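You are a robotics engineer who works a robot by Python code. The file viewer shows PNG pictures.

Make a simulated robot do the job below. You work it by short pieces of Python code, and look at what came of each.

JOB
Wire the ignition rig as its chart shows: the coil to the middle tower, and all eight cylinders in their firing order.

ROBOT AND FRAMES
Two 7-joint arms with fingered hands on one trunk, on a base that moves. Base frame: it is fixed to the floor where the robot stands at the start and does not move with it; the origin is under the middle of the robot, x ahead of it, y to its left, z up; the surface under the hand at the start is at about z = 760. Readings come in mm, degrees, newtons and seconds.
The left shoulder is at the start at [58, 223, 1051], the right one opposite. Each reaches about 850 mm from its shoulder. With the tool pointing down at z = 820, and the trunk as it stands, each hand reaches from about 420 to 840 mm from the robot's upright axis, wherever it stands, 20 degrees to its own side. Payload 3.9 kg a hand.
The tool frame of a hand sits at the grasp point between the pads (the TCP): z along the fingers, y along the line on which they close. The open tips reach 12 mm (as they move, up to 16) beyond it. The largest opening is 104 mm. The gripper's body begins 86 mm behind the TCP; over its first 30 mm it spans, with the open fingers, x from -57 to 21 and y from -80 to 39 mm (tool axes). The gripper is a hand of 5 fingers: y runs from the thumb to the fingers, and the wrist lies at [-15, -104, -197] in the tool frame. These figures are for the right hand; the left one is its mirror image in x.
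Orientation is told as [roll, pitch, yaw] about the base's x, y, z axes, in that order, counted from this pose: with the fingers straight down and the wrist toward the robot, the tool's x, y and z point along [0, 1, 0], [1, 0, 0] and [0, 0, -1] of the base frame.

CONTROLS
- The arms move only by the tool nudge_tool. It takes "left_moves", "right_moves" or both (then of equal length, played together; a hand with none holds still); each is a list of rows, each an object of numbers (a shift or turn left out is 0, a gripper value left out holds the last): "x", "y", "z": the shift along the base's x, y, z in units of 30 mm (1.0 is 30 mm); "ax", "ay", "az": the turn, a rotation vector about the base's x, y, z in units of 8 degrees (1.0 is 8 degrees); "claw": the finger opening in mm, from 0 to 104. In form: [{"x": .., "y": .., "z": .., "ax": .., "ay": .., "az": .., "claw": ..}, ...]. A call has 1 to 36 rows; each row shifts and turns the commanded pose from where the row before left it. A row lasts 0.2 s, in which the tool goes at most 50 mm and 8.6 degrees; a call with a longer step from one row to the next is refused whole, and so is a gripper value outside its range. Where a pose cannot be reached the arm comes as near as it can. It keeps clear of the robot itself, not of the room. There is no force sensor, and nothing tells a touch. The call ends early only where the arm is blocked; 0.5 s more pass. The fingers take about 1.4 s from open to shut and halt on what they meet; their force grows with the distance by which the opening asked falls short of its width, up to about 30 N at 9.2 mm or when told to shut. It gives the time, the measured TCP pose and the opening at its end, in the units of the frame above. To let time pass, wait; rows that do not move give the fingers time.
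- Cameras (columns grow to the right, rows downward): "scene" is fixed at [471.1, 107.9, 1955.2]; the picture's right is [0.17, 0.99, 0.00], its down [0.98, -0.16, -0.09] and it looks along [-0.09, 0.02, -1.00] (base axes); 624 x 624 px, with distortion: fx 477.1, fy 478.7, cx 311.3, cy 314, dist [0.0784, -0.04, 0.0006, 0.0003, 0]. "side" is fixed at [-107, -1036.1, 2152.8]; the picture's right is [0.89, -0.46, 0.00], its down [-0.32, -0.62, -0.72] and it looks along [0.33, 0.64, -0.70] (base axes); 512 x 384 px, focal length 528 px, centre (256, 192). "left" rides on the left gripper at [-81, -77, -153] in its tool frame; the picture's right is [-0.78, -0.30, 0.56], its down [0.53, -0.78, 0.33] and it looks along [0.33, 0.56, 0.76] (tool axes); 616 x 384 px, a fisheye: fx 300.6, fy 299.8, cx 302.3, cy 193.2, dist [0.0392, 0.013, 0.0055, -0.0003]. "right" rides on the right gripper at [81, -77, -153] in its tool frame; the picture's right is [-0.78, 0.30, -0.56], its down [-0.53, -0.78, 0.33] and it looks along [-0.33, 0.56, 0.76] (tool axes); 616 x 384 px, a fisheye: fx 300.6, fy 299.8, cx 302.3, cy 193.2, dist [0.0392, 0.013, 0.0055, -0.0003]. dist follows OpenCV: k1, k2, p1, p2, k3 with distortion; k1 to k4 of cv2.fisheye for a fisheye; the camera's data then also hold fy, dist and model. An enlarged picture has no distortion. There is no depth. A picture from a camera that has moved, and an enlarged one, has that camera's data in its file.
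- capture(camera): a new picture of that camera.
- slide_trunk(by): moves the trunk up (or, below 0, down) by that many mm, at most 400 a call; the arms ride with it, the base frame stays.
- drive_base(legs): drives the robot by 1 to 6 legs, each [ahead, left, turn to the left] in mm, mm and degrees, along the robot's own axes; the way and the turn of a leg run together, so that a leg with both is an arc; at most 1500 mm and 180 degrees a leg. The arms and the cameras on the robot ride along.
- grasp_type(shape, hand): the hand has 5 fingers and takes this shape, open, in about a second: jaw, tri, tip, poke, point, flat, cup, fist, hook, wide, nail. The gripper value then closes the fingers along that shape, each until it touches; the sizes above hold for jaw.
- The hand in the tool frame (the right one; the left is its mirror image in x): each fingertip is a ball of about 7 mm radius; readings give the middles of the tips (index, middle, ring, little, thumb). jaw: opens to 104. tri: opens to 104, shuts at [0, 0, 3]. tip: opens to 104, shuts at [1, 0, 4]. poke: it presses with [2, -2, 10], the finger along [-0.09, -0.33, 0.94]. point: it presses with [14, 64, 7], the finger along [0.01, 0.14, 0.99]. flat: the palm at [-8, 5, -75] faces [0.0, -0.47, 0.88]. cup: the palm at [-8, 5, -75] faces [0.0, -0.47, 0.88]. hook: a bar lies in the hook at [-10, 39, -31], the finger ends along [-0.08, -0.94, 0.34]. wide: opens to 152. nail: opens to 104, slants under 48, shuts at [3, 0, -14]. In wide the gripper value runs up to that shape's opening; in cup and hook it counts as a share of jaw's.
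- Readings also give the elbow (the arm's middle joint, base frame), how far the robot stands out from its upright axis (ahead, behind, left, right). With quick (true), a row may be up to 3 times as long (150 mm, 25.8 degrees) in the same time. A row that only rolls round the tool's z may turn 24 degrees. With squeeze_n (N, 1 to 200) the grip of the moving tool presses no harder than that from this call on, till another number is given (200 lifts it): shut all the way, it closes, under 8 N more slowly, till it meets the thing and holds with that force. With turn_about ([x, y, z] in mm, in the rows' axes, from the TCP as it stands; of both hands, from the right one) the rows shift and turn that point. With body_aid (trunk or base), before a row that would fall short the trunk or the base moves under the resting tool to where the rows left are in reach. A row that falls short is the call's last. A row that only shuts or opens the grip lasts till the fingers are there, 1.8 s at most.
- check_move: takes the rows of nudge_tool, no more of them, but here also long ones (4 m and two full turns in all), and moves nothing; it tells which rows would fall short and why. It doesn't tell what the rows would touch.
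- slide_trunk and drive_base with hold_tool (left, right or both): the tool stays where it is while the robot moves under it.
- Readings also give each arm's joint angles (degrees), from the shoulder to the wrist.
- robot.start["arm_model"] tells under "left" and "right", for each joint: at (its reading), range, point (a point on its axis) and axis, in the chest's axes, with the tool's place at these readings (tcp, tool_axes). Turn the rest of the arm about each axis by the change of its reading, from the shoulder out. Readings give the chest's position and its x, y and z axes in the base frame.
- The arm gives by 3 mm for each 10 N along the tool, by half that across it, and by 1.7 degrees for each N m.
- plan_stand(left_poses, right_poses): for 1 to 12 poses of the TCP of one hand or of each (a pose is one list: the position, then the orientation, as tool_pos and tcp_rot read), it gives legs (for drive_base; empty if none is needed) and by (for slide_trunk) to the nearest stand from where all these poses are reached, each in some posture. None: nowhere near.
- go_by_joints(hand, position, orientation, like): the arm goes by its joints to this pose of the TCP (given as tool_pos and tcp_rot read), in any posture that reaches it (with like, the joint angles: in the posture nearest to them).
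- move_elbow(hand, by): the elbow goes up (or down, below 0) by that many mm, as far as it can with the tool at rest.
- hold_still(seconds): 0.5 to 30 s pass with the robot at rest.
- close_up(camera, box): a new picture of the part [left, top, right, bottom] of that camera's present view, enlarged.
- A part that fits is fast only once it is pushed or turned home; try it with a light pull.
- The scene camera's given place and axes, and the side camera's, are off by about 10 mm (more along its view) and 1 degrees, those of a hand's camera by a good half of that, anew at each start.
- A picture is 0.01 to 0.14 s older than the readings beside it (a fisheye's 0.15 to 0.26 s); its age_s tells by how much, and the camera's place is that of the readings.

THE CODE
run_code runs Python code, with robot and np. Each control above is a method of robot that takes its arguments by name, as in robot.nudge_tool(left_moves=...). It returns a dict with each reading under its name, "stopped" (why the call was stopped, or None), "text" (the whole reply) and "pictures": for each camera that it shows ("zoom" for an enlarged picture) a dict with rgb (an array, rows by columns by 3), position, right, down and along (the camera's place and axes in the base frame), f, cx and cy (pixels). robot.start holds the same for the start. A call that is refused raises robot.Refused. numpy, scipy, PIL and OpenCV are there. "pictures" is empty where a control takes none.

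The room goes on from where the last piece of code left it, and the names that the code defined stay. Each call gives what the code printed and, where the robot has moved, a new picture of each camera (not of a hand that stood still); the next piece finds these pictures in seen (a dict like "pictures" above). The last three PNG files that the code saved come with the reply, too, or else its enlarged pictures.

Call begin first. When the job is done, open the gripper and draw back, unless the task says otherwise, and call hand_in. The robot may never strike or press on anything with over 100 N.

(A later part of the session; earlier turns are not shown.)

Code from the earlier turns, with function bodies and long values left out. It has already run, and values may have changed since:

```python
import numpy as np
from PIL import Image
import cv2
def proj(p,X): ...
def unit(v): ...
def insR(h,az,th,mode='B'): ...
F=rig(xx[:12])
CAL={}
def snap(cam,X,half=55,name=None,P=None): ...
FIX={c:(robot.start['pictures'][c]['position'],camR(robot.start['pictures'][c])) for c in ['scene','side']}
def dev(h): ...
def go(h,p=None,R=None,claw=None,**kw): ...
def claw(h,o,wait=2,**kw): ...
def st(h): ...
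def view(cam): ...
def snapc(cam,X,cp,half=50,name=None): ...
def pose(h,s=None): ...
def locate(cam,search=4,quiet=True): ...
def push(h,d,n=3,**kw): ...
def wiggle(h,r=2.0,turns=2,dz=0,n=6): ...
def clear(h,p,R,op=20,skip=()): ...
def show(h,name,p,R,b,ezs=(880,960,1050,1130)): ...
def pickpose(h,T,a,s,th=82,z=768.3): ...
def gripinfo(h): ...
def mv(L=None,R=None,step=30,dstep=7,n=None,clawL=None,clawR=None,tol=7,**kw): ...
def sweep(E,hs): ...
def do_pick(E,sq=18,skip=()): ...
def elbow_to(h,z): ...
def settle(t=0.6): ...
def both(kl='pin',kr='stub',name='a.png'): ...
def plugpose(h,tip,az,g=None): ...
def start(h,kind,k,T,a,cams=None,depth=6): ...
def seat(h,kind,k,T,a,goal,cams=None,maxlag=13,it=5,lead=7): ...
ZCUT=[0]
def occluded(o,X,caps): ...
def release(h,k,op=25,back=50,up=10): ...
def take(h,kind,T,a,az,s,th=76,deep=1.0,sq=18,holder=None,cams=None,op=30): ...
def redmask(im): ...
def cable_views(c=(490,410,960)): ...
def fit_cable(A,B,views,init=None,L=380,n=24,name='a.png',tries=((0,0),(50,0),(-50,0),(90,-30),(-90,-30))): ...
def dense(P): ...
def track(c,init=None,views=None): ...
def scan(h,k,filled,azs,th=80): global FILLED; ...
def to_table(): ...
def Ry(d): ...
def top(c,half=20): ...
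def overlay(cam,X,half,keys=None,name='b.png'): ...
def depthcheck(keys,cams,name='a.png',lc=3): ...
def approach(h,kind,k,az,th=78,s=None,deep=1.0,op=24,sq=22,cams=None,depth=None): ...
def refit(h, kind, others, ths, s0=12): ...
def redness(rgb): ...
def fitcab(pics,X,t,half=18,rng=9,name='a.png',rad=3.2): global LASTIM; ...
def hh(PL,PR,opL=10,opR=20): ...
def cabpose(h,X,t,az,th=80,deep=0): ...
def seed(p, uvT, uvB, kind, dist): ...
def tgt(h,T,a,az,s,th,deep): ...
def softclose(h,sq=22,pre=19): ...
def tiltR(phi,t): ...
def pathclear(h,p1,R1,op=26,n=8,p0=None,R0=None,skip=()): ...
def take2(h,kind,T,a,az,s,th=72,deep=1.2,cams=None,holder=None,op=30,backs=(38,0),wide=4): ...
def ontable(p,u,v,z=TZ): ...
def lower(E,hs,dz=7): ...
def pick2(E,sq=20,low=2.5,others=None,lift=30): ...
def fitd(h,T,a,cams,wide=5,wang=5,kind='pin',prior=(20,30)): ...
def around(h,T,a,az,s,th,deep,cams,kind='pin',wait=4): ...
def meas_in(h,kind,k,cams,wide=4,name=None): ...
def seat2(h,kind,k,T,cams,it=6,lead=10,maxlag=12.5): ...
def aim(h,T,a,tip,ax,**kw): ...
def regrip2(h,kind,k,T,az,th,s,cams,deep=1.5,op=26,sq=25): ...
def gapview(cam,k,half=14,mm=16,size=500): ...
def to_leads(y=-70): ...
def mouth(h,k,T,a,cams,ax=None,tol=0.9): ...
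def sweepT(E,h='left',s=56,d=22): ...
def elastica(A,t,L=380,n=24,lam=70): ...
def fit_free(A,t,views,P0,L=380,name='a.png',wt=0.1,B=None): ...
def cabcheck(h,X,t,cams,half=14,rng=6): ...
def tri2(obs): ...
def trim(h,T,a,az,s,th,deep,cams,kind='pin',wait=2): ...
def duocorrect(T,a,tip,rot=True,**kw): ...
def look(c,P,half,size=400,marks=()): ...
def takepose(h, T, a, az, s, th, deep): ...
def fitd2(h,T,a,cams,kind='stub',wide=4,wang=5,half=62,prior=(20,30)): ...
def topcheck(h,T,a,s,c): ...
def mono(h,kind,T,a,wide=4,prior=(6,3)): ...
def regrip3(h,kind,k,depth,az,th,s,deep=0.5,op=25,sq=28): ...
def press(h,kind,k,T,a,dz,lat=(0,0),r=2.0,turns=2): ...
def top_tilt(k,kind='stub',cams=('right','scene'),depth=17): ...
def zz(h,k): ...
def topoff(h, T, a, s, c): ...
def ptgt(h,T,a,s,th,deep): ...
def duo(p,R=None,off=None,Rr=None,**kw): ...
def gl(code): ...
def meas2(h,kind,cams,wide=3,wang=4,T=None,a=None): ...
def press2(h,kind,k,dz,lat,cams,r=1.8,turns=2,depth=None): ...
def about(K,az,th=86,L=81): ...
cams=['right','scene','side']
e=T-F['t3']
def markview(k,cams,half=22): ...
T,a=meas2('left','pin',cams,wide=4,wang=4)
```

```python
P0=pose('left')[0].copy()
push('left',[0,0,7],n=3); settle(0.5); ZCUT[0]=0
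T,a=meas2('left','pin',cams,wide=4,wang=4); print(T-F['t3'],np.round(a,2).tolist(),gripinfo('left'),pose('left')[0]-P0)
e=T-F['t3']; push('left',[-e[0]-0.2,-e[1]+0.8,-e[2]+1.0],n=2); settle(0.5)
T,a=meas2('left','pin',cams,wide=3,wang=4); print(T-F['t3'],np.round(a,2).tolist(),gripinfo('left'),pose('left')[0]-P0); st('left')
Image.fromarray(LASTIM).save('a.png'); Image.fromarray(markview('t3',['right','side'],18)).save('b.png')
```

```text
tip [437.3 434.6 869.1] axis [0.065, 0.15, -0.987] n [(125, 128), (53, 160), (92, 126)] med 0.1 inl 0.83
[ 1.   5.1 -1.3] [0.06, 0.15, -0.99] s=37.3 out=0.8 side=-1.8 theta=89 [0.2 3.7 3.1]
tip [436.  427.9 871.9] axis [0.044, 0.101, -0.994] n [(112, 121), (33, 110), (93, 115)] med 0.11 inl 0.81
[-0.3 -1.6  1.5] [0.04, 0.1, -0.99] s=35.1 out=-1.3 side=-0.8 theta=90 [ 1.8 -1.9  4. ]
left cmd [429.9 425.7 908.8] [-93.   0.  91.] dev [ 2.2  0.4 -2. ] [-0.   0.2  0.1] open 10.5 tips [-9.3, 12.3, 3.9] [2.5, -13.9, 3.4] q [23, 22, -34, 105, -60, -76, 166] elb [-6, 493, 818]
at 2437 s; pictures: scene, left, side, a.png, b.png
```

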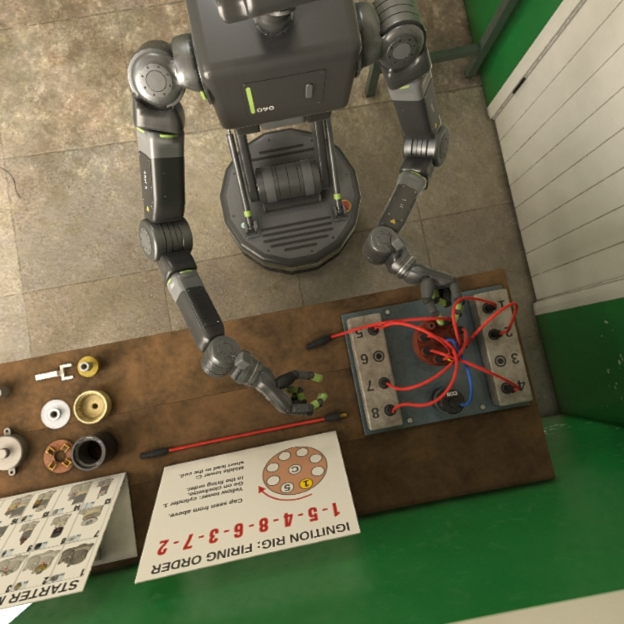

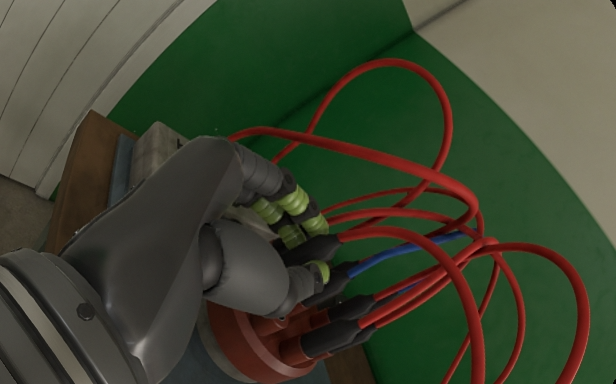

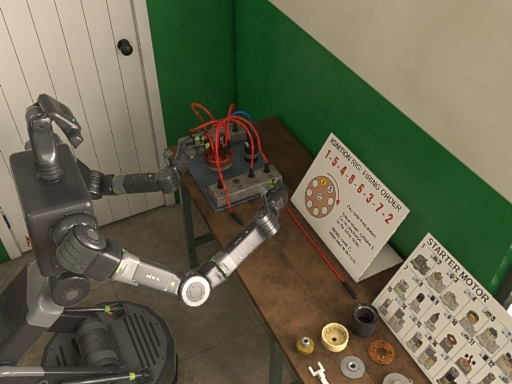

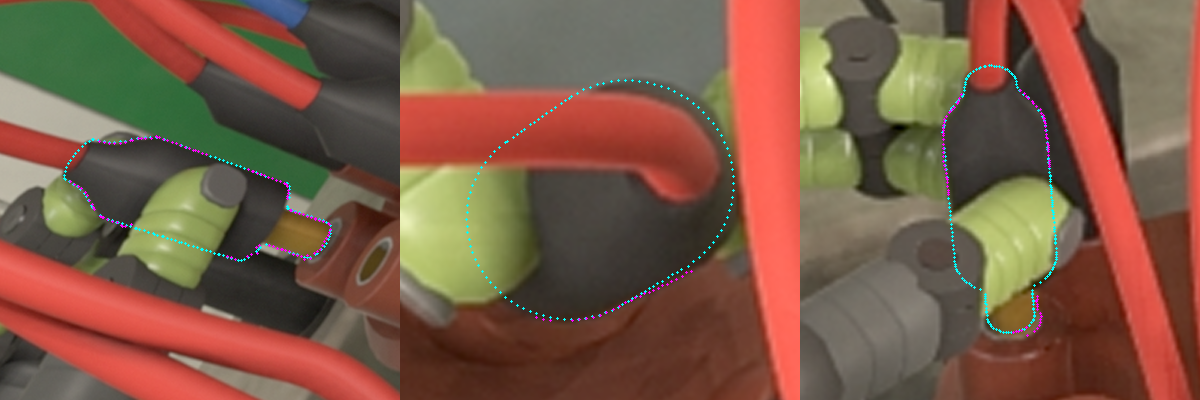

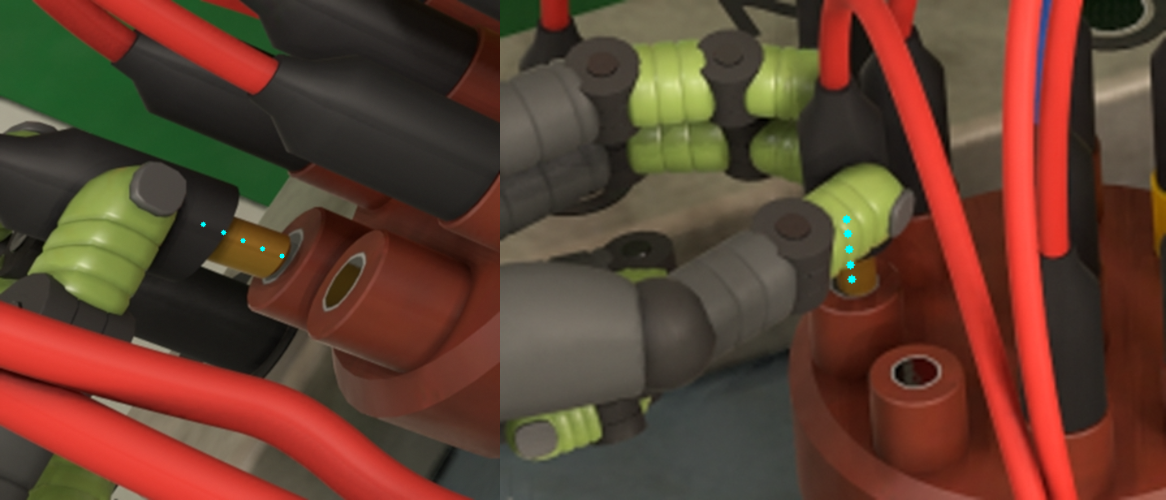

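```python
push('left',[0,0.6,-3],n=2); push('left',[0.6,2.0,-5],n=4); settle(0.5); ZCUT[0]=F['t3'][2]+0.5
T,a=meas2('left','pin',cams,wide=4,wang=4); print(T-F['t3'],np.round(a,2).tolist(),gripinfo('left')); st('left')
Image.fromarray(LASTIM).save('a.png'); Image.fromarray(markview('t3',['right','side'],18)).save('b.png')
```

```text
tip [436.6 426.4 869.4] axis [0.021, -0.042, -0.999] n [(115, 119), (35, 124), (60, 82)] med 0.09 inl 0.86
[ 0.3 -3.1 -1.1] [0.02, -0.04, -1.0] s=34.4 out=-0.1 side=-0.4 theta=92
left cmd [430.5 428.3 900.8] [-93.   0.  91.] dev [1.8 0.9 2.7] [-0.2 -0.4 -0.1] open 10.5 tips [-9.3, 14.1, 4.4] [-1.1, -14.1, 2.5] q [23, 22, -34, 104, -60, -75, 168] elb [-8, 492, 817]
at 2439 s; pictures: scene, left, side, a.png, b.png
```

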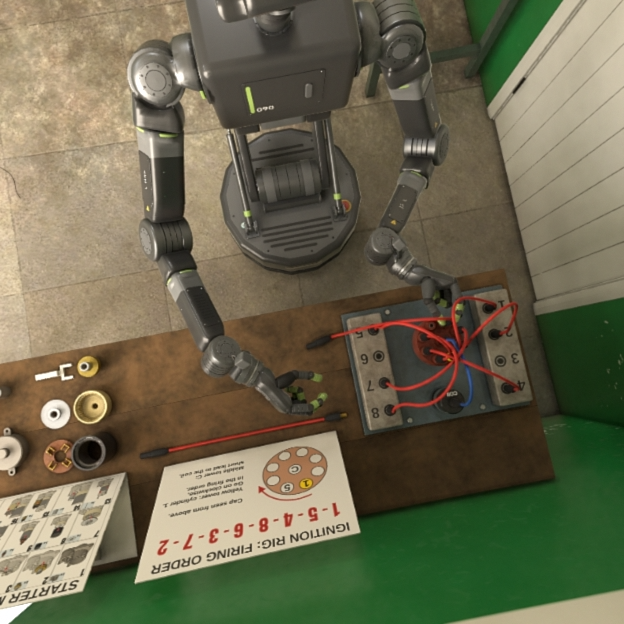

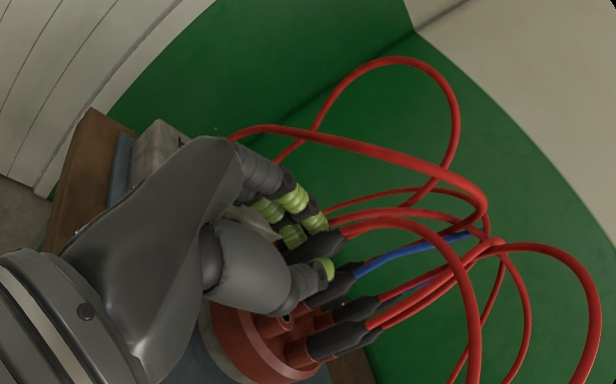

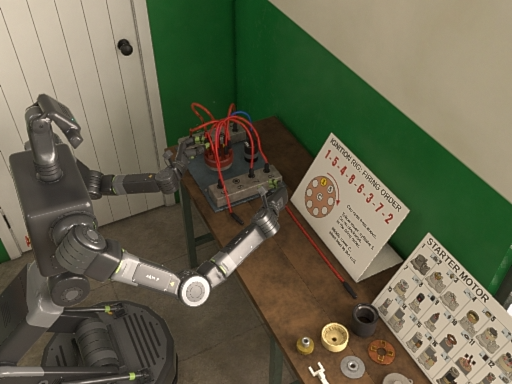

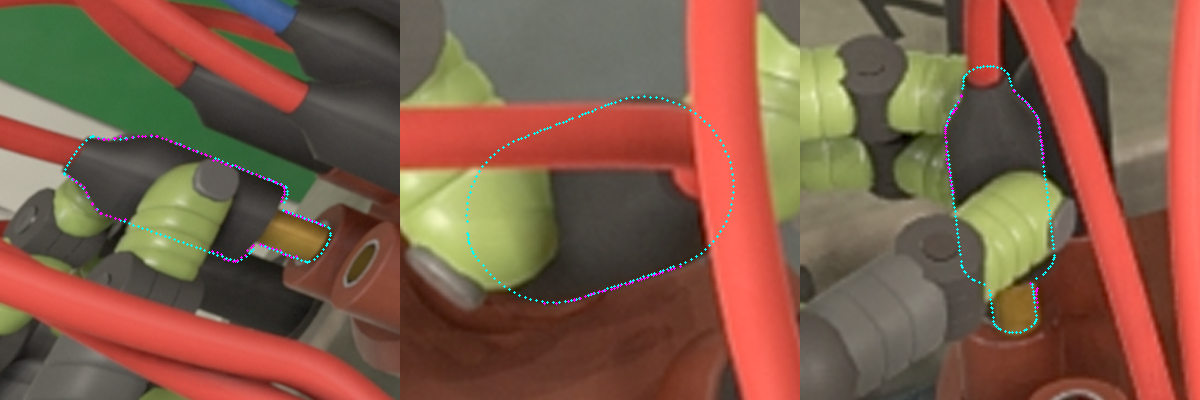

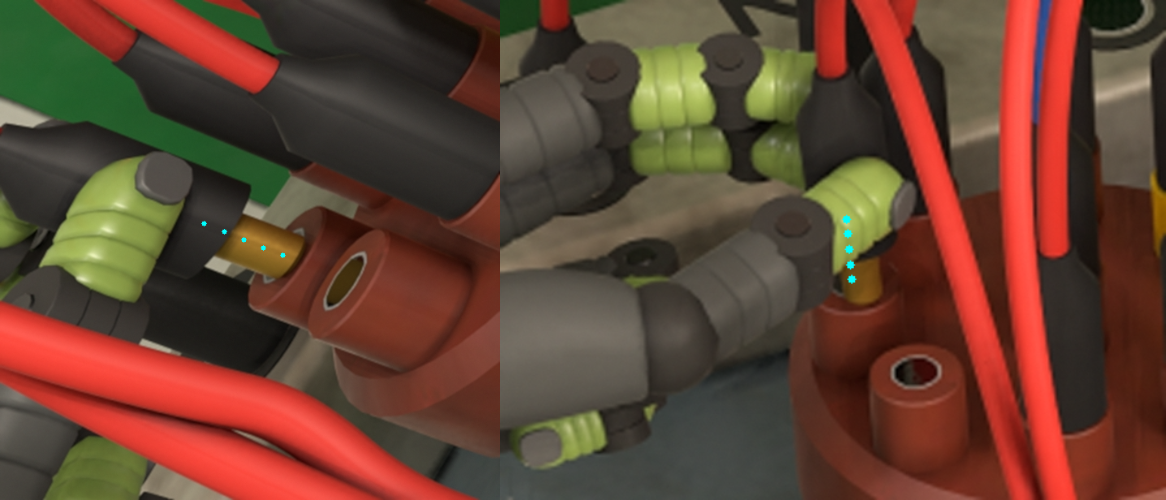

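```python
ZCUT[0]=0
push('left',[0,2.0,15],n=4); settle(0.5); push('left',[0,0,-5],n=3); settle(0.5)
ims=[]
for zt in (4.0,2.0,0.8):
    T,a=meas2('left','pin',cams,wide=4,wang=5); e=T-F['t3']; print('>>',e,np.round(a,2).tolist(),gripinfo('left'),dev('left')[0])
    push('left',[(0.3-e[0])*0.8,(1.6-e[1])*0.8,min(zt-e[2],0)],n=2); settle(0.5)
T,a=meas2('left','pin',cams,wide=3,wang=4); print('>>',T-F['t3'],np.round(a,2).tolist(),gripinfo('left')); st('left')
Image.fromarray(LASTIM).save('a.png'); Image.fromarray(markview('t3',['right','side'],14)).save('b.png')
```

```text
tip [437.3 429.7 874.4] axis [0.046, 0.031, -0.998] n [(122, 127), (33, 111), (72, 95)] med 0.12 inl 0.82
>> [1.  0.2 4. ] [0.05, 0.03, -1.0] s=35.2 out=-1.1 side=-1.4 theta=90 [ 2.7  0.7 -1.3]
tip [436.4 431.2 874.2] axis [0.045, 0.034, -0.998] n [(123, 127), (34, 108), (72, 92)] med 0.1 inl 0.79
>> [0.1 1.7 3.8] [0.05, 0.03, -1.0] s=35.7 out=-1.4 side=-0.8 theta=90 [ 2.7  0.3 -1.1]
tip [436.5 430.1 873.6] axis [0.048, -0.015, -0.999] n [(127, 135), (33, 113), (75, 102)] med 0.12 inl 0.8
>> [0.2 0.6 3.2] [0.05, -0.01, -1.0] s=34.5 out=0.1 side=-0.7 theta=90 [ 1.1  1.  -1.1]
tip [437.5 430.7 870.6] axis [0.057, 0.006, -0.998] n [(129, 134), (22, 110), (74, 99)] med 0.12 inl 0.8
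>> [1.2 1.2 0.2] [0.06, 0.01, -1.0] s=36.0 out=0.4 side=0.1 theta=90
left cmd [430.1 432.1 906.6] [-93.   0.  91.] dev [ 1.3 -0.8 -0.3] [-0.1  0.1 -0. ] open 11.6 tips [-8.6, 12.2, 4.1] [0.1, -13.8, 2.8] q [22, 22, -33, 104, -60, -75, 166] elb [-7, 495, 821]
at 2449 s; pictures: scene, side, a.png, b.png
```

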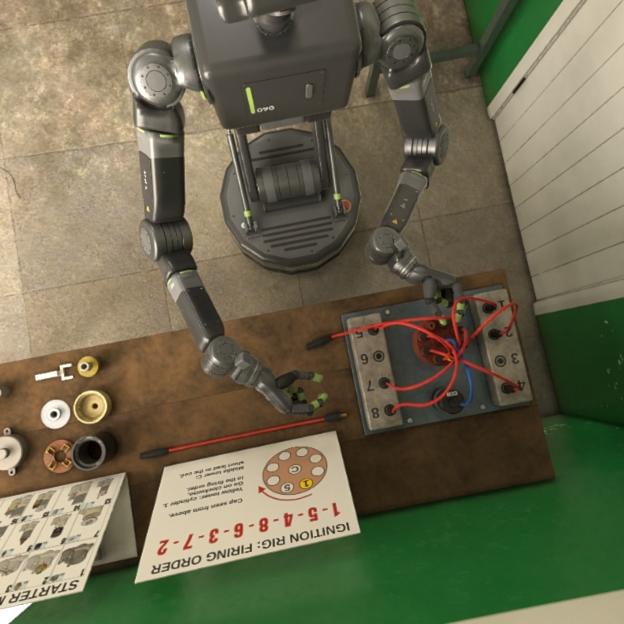

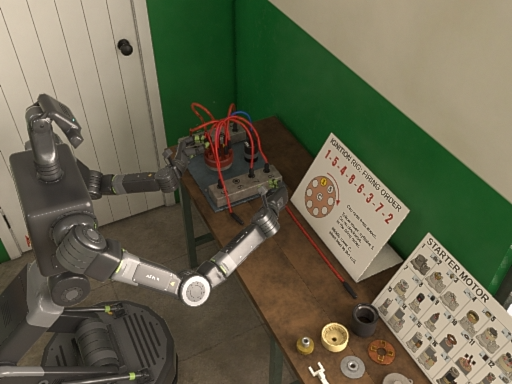

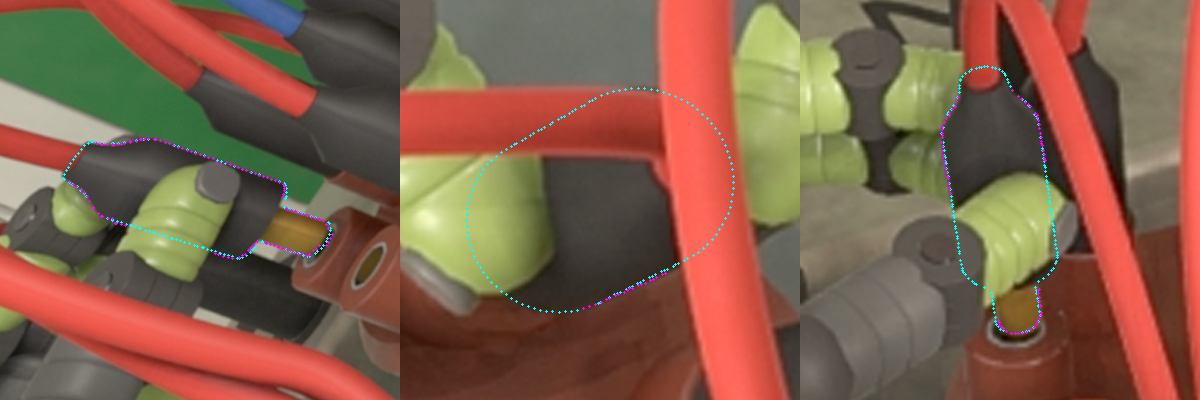

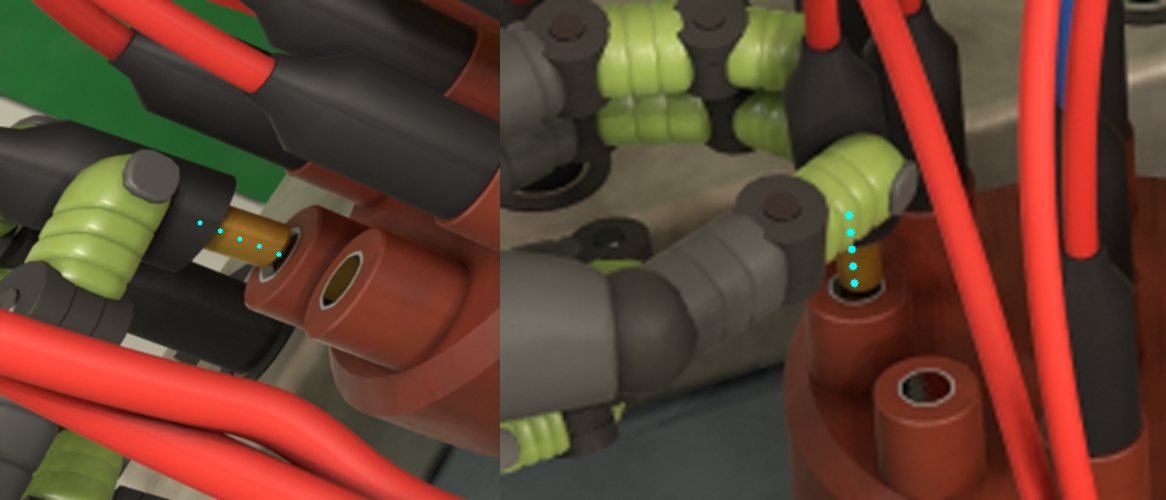

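```python
push('left',[-1.2,-0.2,-0.3],n=2); settle(0.5); wiggle('left',0.6,1,dz=4.0,n=8); settle(0.5); ZCUT[0]=F['t3'][2]+0.5
T,a=meas2('left','pin',cams,wide=3,wang=4); print('>>',T-F['t3'],np.round(a,2).tolist(),gripinfo('left')); st('left')
Image.fromarray(LASTIM).save('a.png'); Image.fromarray(markview('t3',['right','side'],14)).save('b.png')
```

```text
tip [436.7 431.  867.4] axis [0.078, 0.007, -0.997] n [(109, 118), (37, 105), (54, 76)] med 0.12 inl 0.86
>> [ 0.3  1.5 -3.1] [0.08, 0.01, -1.0] s=35.8 out=-0.9 side=0.1 theta=88
left cmd [428.9 431.9 902.3] [-93.   0.  91.] dev [ 2.2 -0.3  0.6] [-0.1  0.1 -0. ] open 11.6 tips [-8.6, 12.2, 4.1] [0.1, -13.8, 2.8] q [22, 22, -33, 104, -60, -75, 167] elb [-11, 494, 817]
at 2456 s; pictures: scene, left, side, a.png, b.png
```

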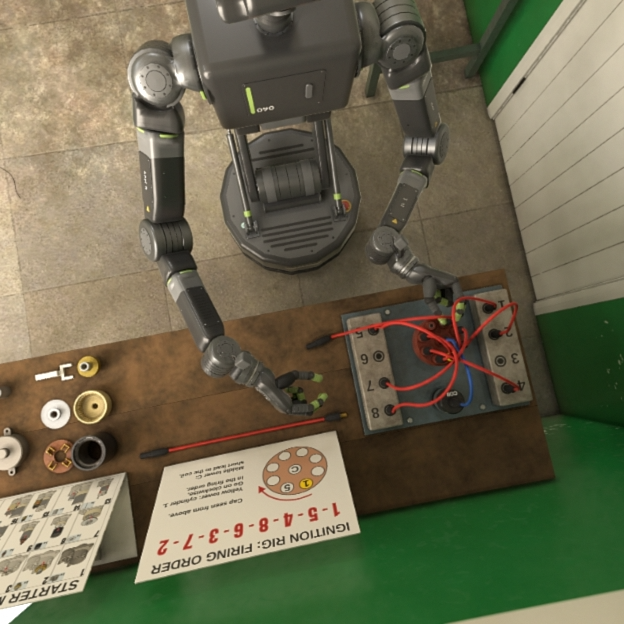

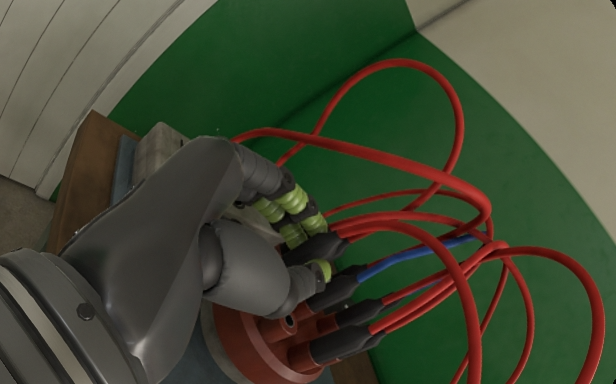

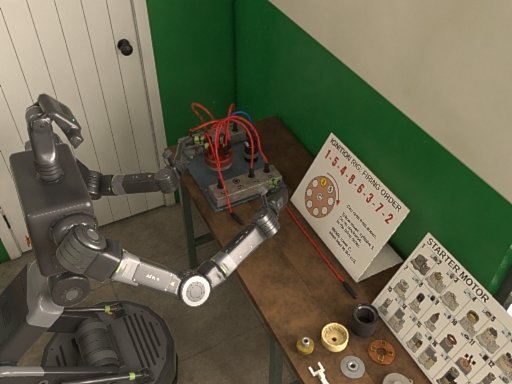

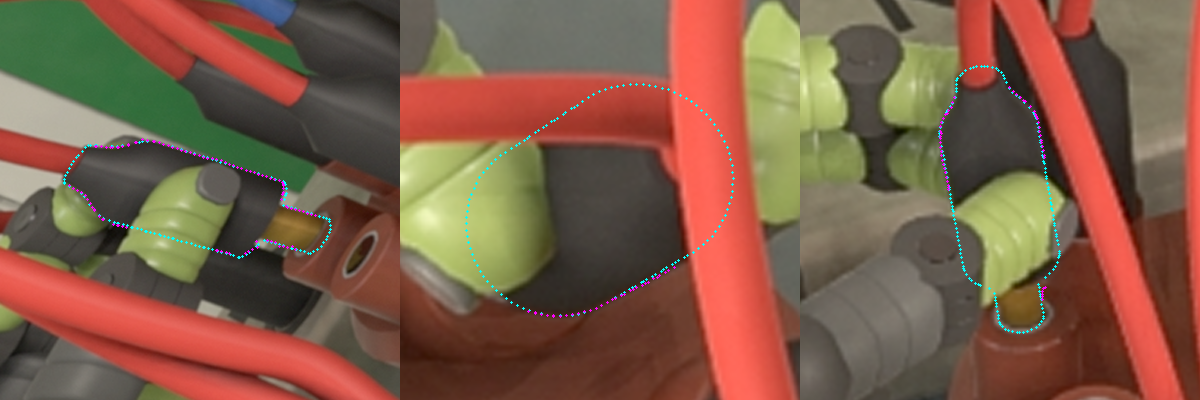

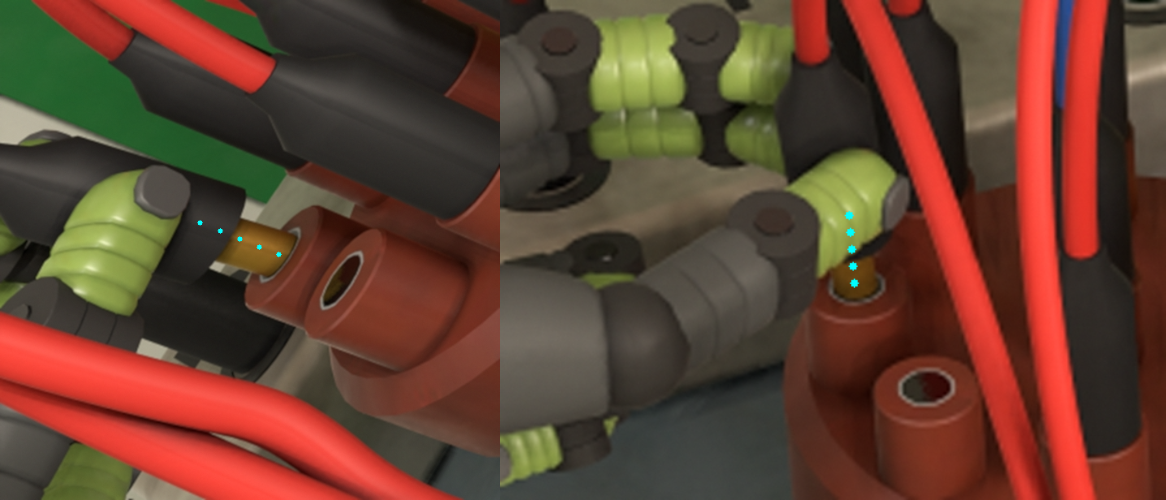

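```python
push('left',[2.0,0,-4],n=4); claw('left',0,squeeze_n=26,wait=1)
T,a=press2('left','pin','t3',9,(0.5,0),cams,r=1.8); st('left')
Image.fromarray(LASTIM).save('a.png')
```

```text
left opening 10.0 [-10.0, 13.4, 3.9] [-0.6, -12.4, 2.2]
tip [436.7 432.  859.1] axis [0.045, 0.042, -0.998] n [(91, 95), (16, 99), (51, 72)] med 0.1 inl 0.9
>>> depth 11.3 [0.4 2.5] hand z 23.7 lag [0.3, -0.8, 4.8] s=35.3 out=-0.2 side=0.4 theta=91 open 9.9
left cmd [431.4 431.9 889.3] [-93.   0.  91.] dev [ 0.3 -0.8  4.8] [ 0.  -0.5  0. ] open 9.9 tips [-9.8, 11.9, 4.2] [-0.7, -12.6, 2.6] q [22, 22, -34, 102, -61, -74, 170] elb [-8, 494, 817]
at 2463 s; pictures: scene, left, side, a.png
```

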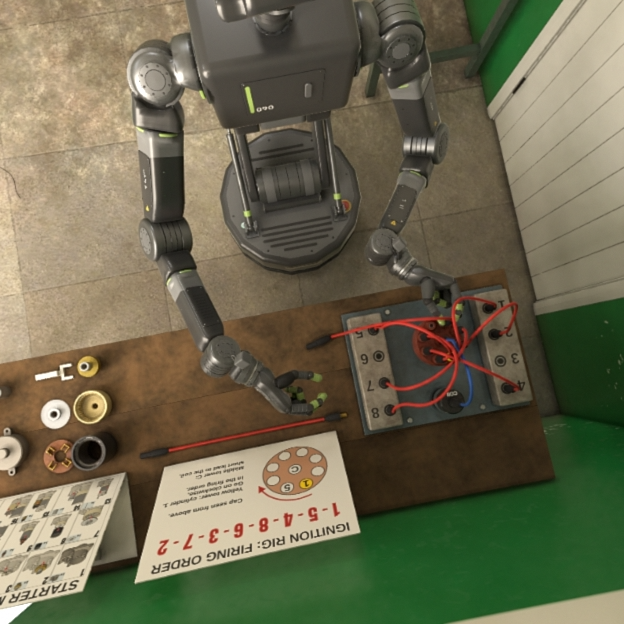

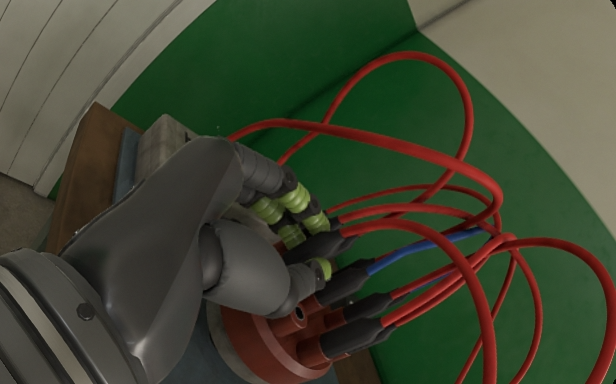

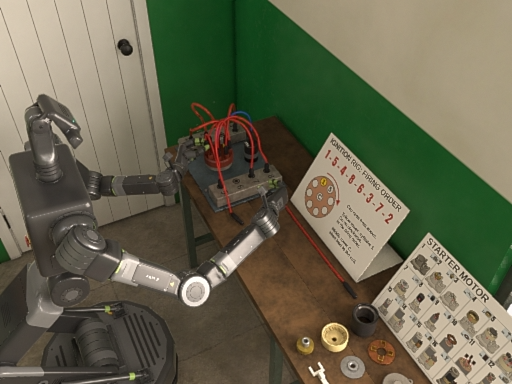

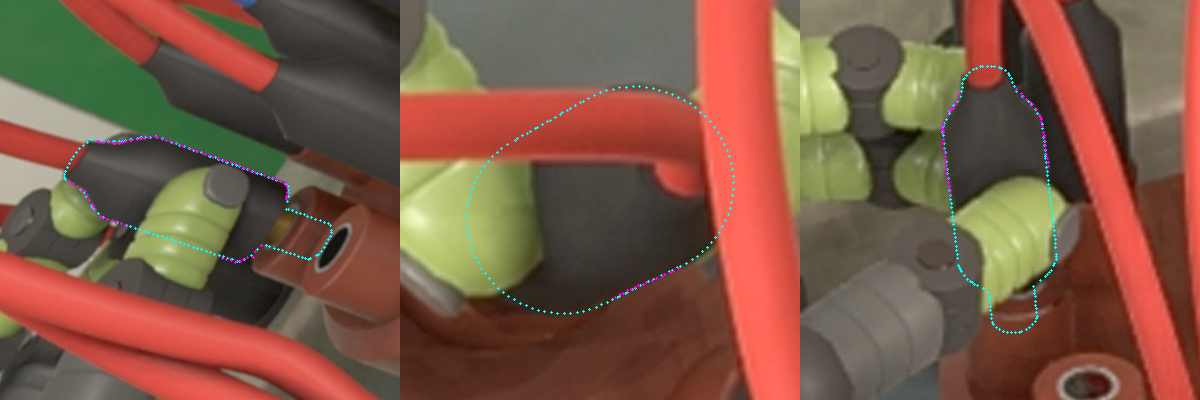

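```python
T,a=press2('left','pin','t3',8,(0.8,0.5),cams,r=2.0); st('left'); im=LASTIM
Image.fromarray(im).save('a.png'); Image.fromarray(np.hstack([gapview('right',k) for k in ('t3','t8')])).save('b.png')
```

```text
tip [436.9 430.7 853.5] axis [0.017, 0.025, -1.0] n [(70, 72), (17, 89), (52, 60)] med 0.09 inl 0.9
>>> depth 16.9 [0.6 1.2] hand z 17.9 lag [0.1, -1.3, 7.0] s=35.0 out=0.4 side=-0.3 theta=93 open 10.8
left cmd [432.2 432.4 881.3] [-93.   0.  91.] dev [ 0.1 -1.3  7. ] [ 0.1 -0.5 -0. ] open 10.8 tips [-7.1, 12.0, 3.0] [-0.5, -13.6, 3.1] q [22, 22, -34, 101, -62, -74, 170] elb [-12, 488, 818]
t3 elev 21 dist 466
t8 elev 23 dist 416
at 2468 s; pictures: scene, left, side, a.png, b.png
```

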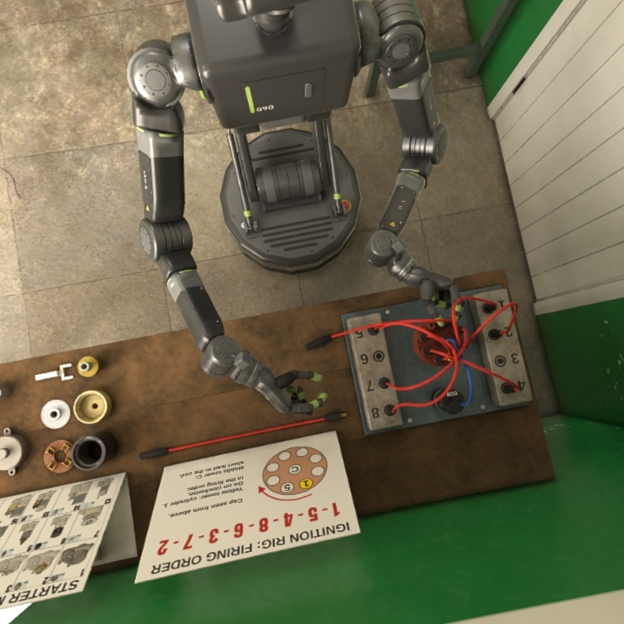

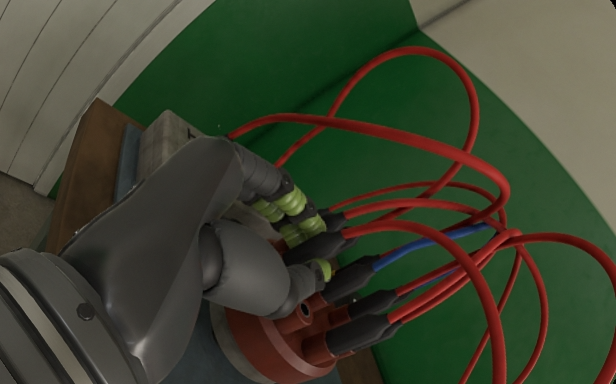

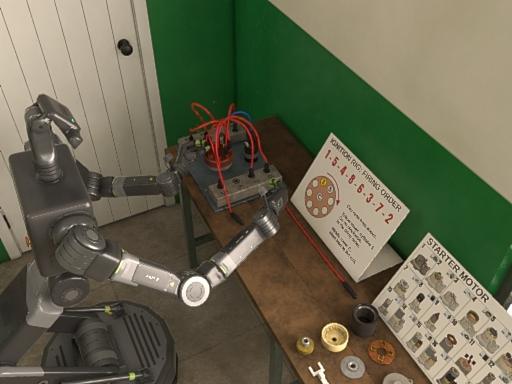

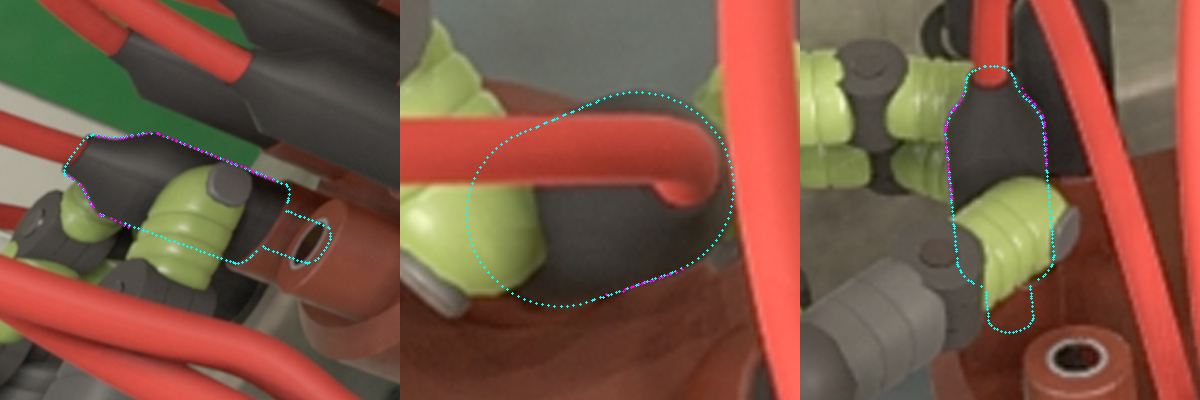

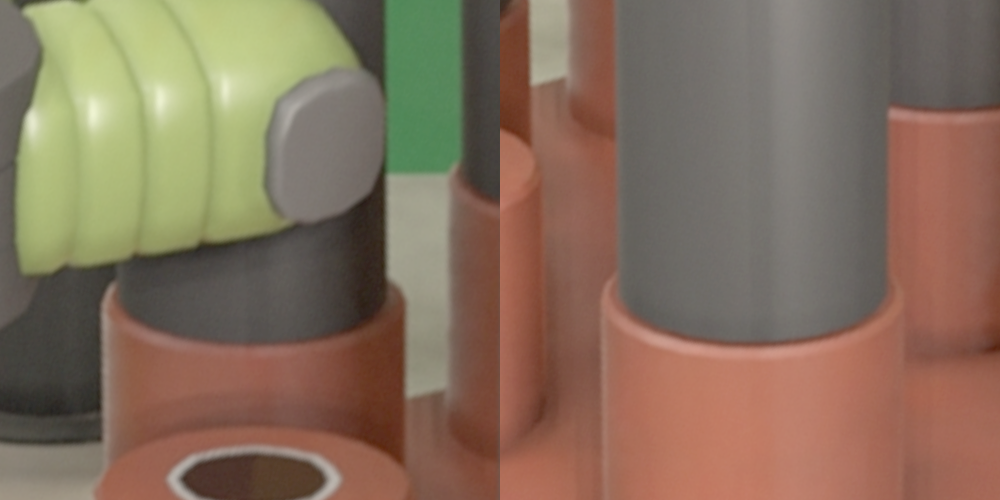

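```python
wiggle('left',1.2,1,dz=3,n=8); settle(0.5); print(zz('left','t3'))
push('left',[0,0,9],n=3); release('left','t3',op=22,back=85,up=5); ZCUT[0]=0; st('left')
Image.fromarray(np.hstack([gapview('right',k) for k in ('t3','t8')])).save('b.png')
Image.fromarray(snap('scene',(430,280,850),110)['rgb']).save('a.png')
```

```text
hand z 15.7 lag [0.8, -0.2, 7.8]
left opening 23.0 [-9.3, 18.1, 3.0] [-0.7, -19.2, 3.0]
left cmd [347.2 430.9 892.3] [-93.   0.  91.] dev [4.6 0.6 1.2] [-0.1  0.1  0.1] open 23.1 tips [-9.3, 18.1, 3.0] [-0.7, -19.2, 3.0] q [10, 27, -35, 117, -65, -80, 168] elb [-72, 518, 811]
t3 elev 21 dist 467
t8 elev 23 dist 417
at 2476 s; pictures: scene, left, side, b.png, a.png
```

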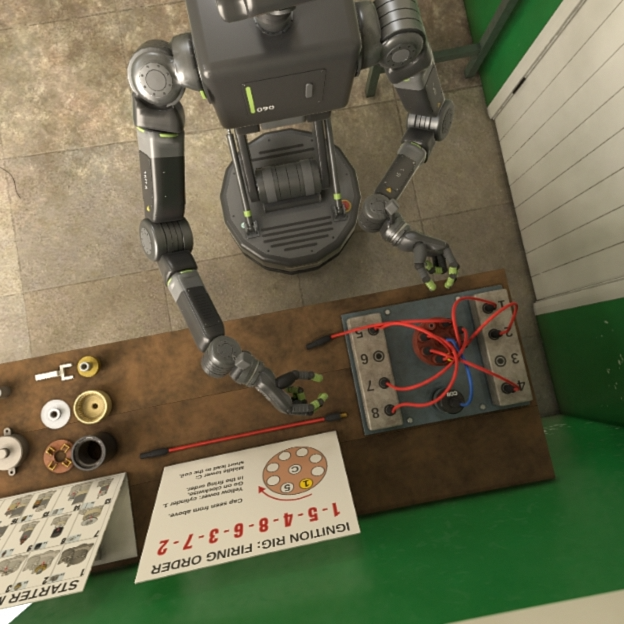

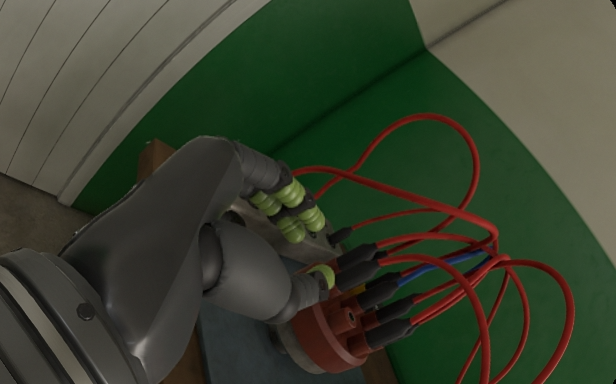

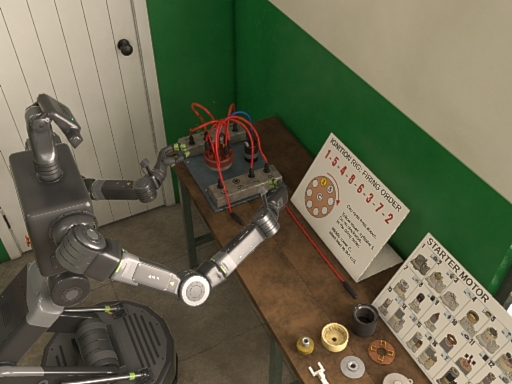

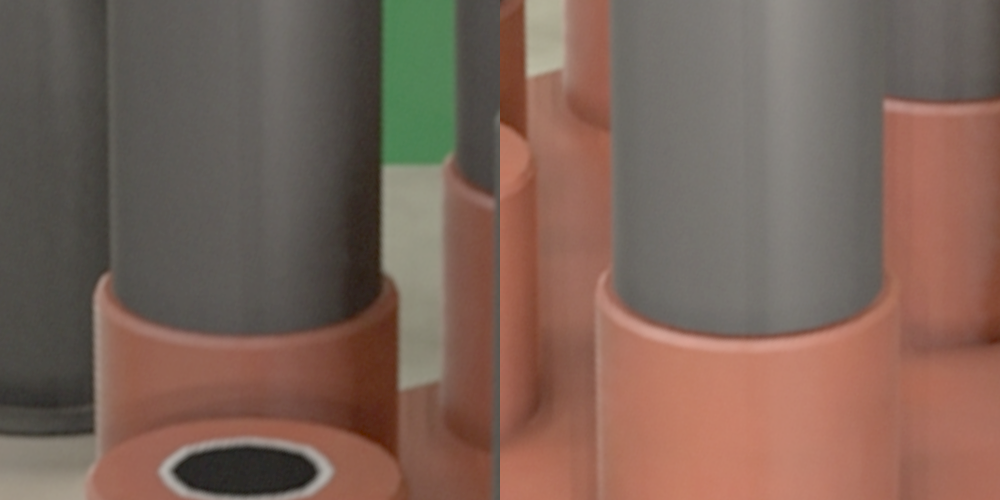

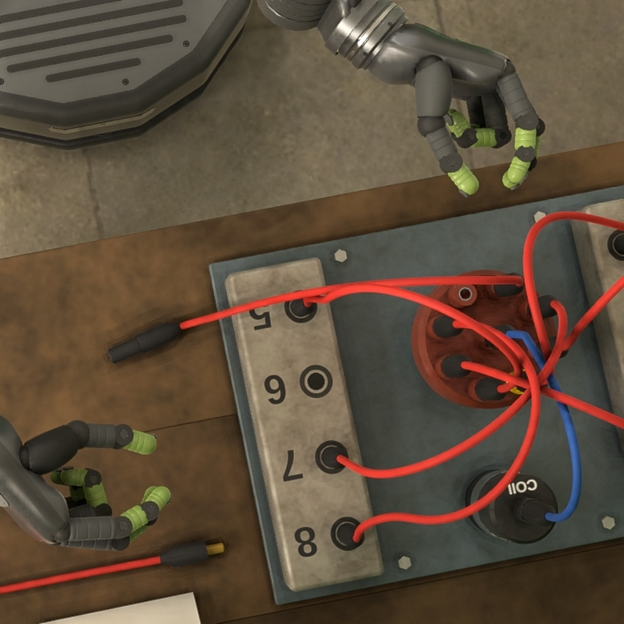

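```python
go('right',(450,-10,930),insR('right',90,50),tol=14); settle(0.5)
sc=view('scene'); Tt=ontable(sc,307,347); Tb=ontable(sc,331,338); print(Tt,Tb)
c=(np.array(Tt)+Tb)/2
ims=[snap(k,c,hh_)['rgb'] for k,hh_ in (('right',70),('scene',35),('side',25))]
Image.fromarray(np.hstack([cv2.resize(i,(int(i.shape[1]*500/i.shape[0]),500)) for i in ims])).save('a.png')
```

```text
[427.8 109.8 769. ] [417.1 172.9 769. ]
at 2478 s; pictures: scene, right, side, a.png
```

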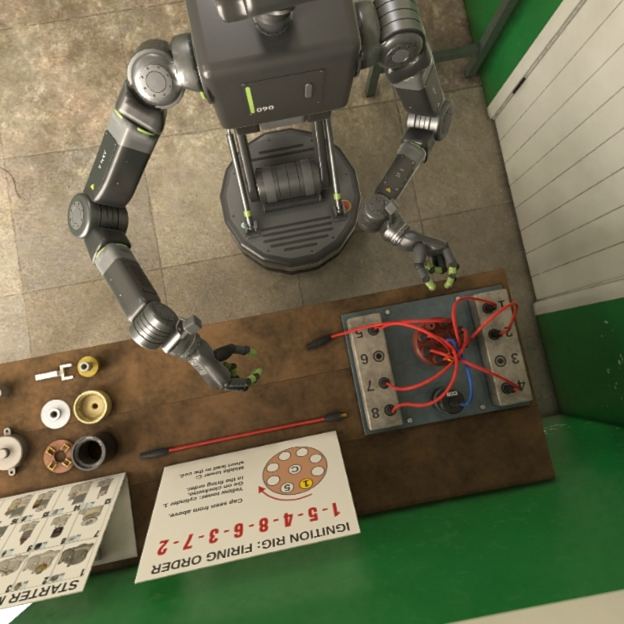

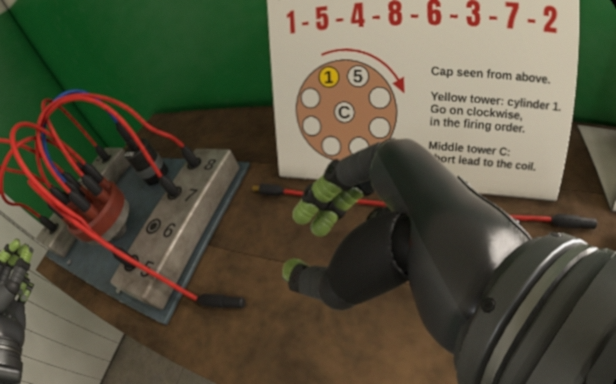

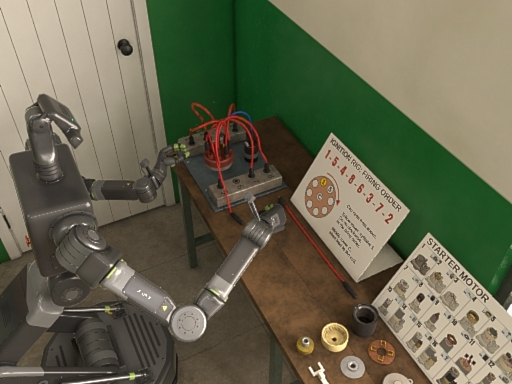

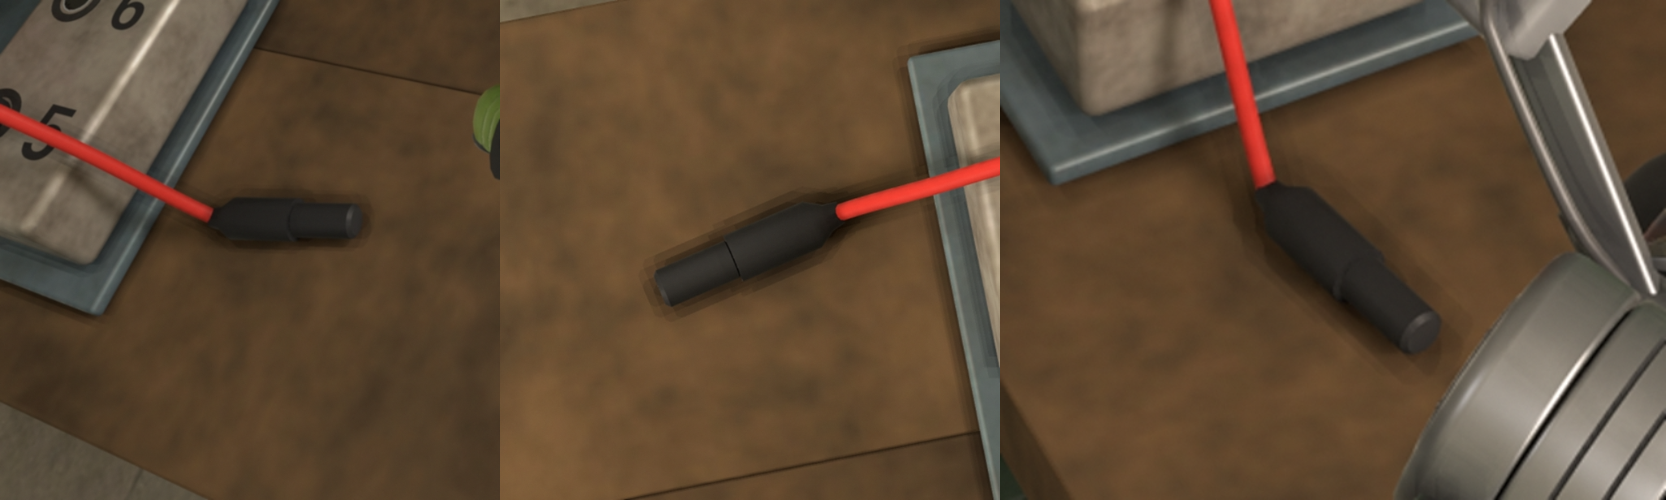

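```python
T=np.array([429.,106,769]); a=unit([11,-63,0])
T,a=fitd('right',T,a,['right','scene','side'],kind='stub',wide=8,wang=8); T,a=fitd('right',T,a,['right','scene','side'],kind='stub',wide=4,wang=4); Image.fromarray(LASTIM).save('a.png')
az=np.degrees(np.arctan2(a[1],a[0])); print(T,a,az)
T3=T.copy(); T3[2]=769; a3=unit([a[0],a[1],0])
p,R_=pickpose('left',T3,a3,44,86); print(p,clear('left',p,R_,op=26))
for b in [(-145,152,0),(-145,152,-30),(-100,200,-30),(-60,250,-30),(-60,250,-40),(-20,300,-40),(-100,100,-20),(-60,150,-20)]:
    show('left',b,p,R_,b,ezs=(980,1040,1100))
```

```text
tip [429.5 106.1 770.1] axis [0.223, -0.975, 0.007] n [(138, 156), (129, 160), (175, 176)] med 0.19 inl 0.73
tip [429.5 106.  770.1] axis [0.223, -0.975, 0.005] n [(135, 156), (129, 160), (176, 177)] med 0.23 inl 0.63
[429.5 106.  770.1] [ 0.2 -1.   0. ] -77.12936041887808
[419.2 149.1 771.9] [('table', -0.6), ('cab5', 29.2), ('headR', 50.4), ('cab7', 50.9)]
left (-145, 152, 0) [79, -17, -14, 9, 31, -106, -147] e33 m6 el[193, 280, 1039] | [83, -14, -86, 7, 104, -101, -146] e33 m5 el[194, 279, 1043] | [81, -17, -11, 6, 29, -104, -148] e33 m4 el[194, 279, 1047]
left (-145, 152, -30) [65, 37, -56, 60, 97, -105, -118] e0 m10 el[297, 374, 980] | [80, 41, -89, 60, 118, -93, -122] e0 m22 el[315, 381, 1040] | [96, 38, -122, 60, 141, -82, -131] e0 m23 el[324, 361, 1100]
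left (-100, 200, -30) [66, 36, -62, 69, 101, -98, -109] e0 m17 el[343, 416, 980] | [81, 39, -90, 70, 119, -86, -113] e0 m29 el[361, 419, 1040] | [96, 36, -119, 69, 139, -76, -121] e0 m25 el[370, 399, 1100]
left (-60, 250, -30) [68, 32, -67, 74, 103, -93, -101] e0 m22 el[384, 441, 980] | [82, 34, -92, 74, 120, -81, -106] e0 m34 el[403, 441, 1040] | [96, 31, -118, 74, 138, -70, -114] e0 m26 el[410, 421, 1100]
left (-60, 250, -40) [60, 47, -61, 85, 104, -90, -97] e0 m25 el[410, 453, 980] | [78, 51, -88, 85, 118, -78, -101] e0 m37 el[429, 451, 1040] | [96, 48, -116, 85, 133, -67, -109] e0 m31 el[438, 432, 1100]
left (-20, 300, -40) [64, 42, -67, 87, 104, -84, -90] e0 m31 el[454, 466, 980] | [80, 44, -91, 87, 118, -72, -95] e0 m43 el[473, 462, 1040] | [96, 41, -116, 87, 133, -62, -103] e0 m31 el[479, 442, 1100]
left (-100, 100, -20) [67, 35, -62, 67, 99, -105, -117] e0 m10 el[301, 379, 980] | [81, 37, -91, 67, 117, -92, -121] e0 m23 el[319, 386, 1040] | [96, 34, -119, 67, 137, -81, -129] e0 m27 el[330, 367, 1100]
left (-60, 150, -20) [68, 33, -68, 75, 102, -98, -108] e0 m17 el[344, 417, 980] | [82, 35, -93, 75, 118, -86, -113] e0 m29 el[363, 420, 1040] | [96, 31, -117, 75, 136, -75, -121] e0 m28 el[373, 401, 1100]
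at 2478 s; pictures: a.png
```

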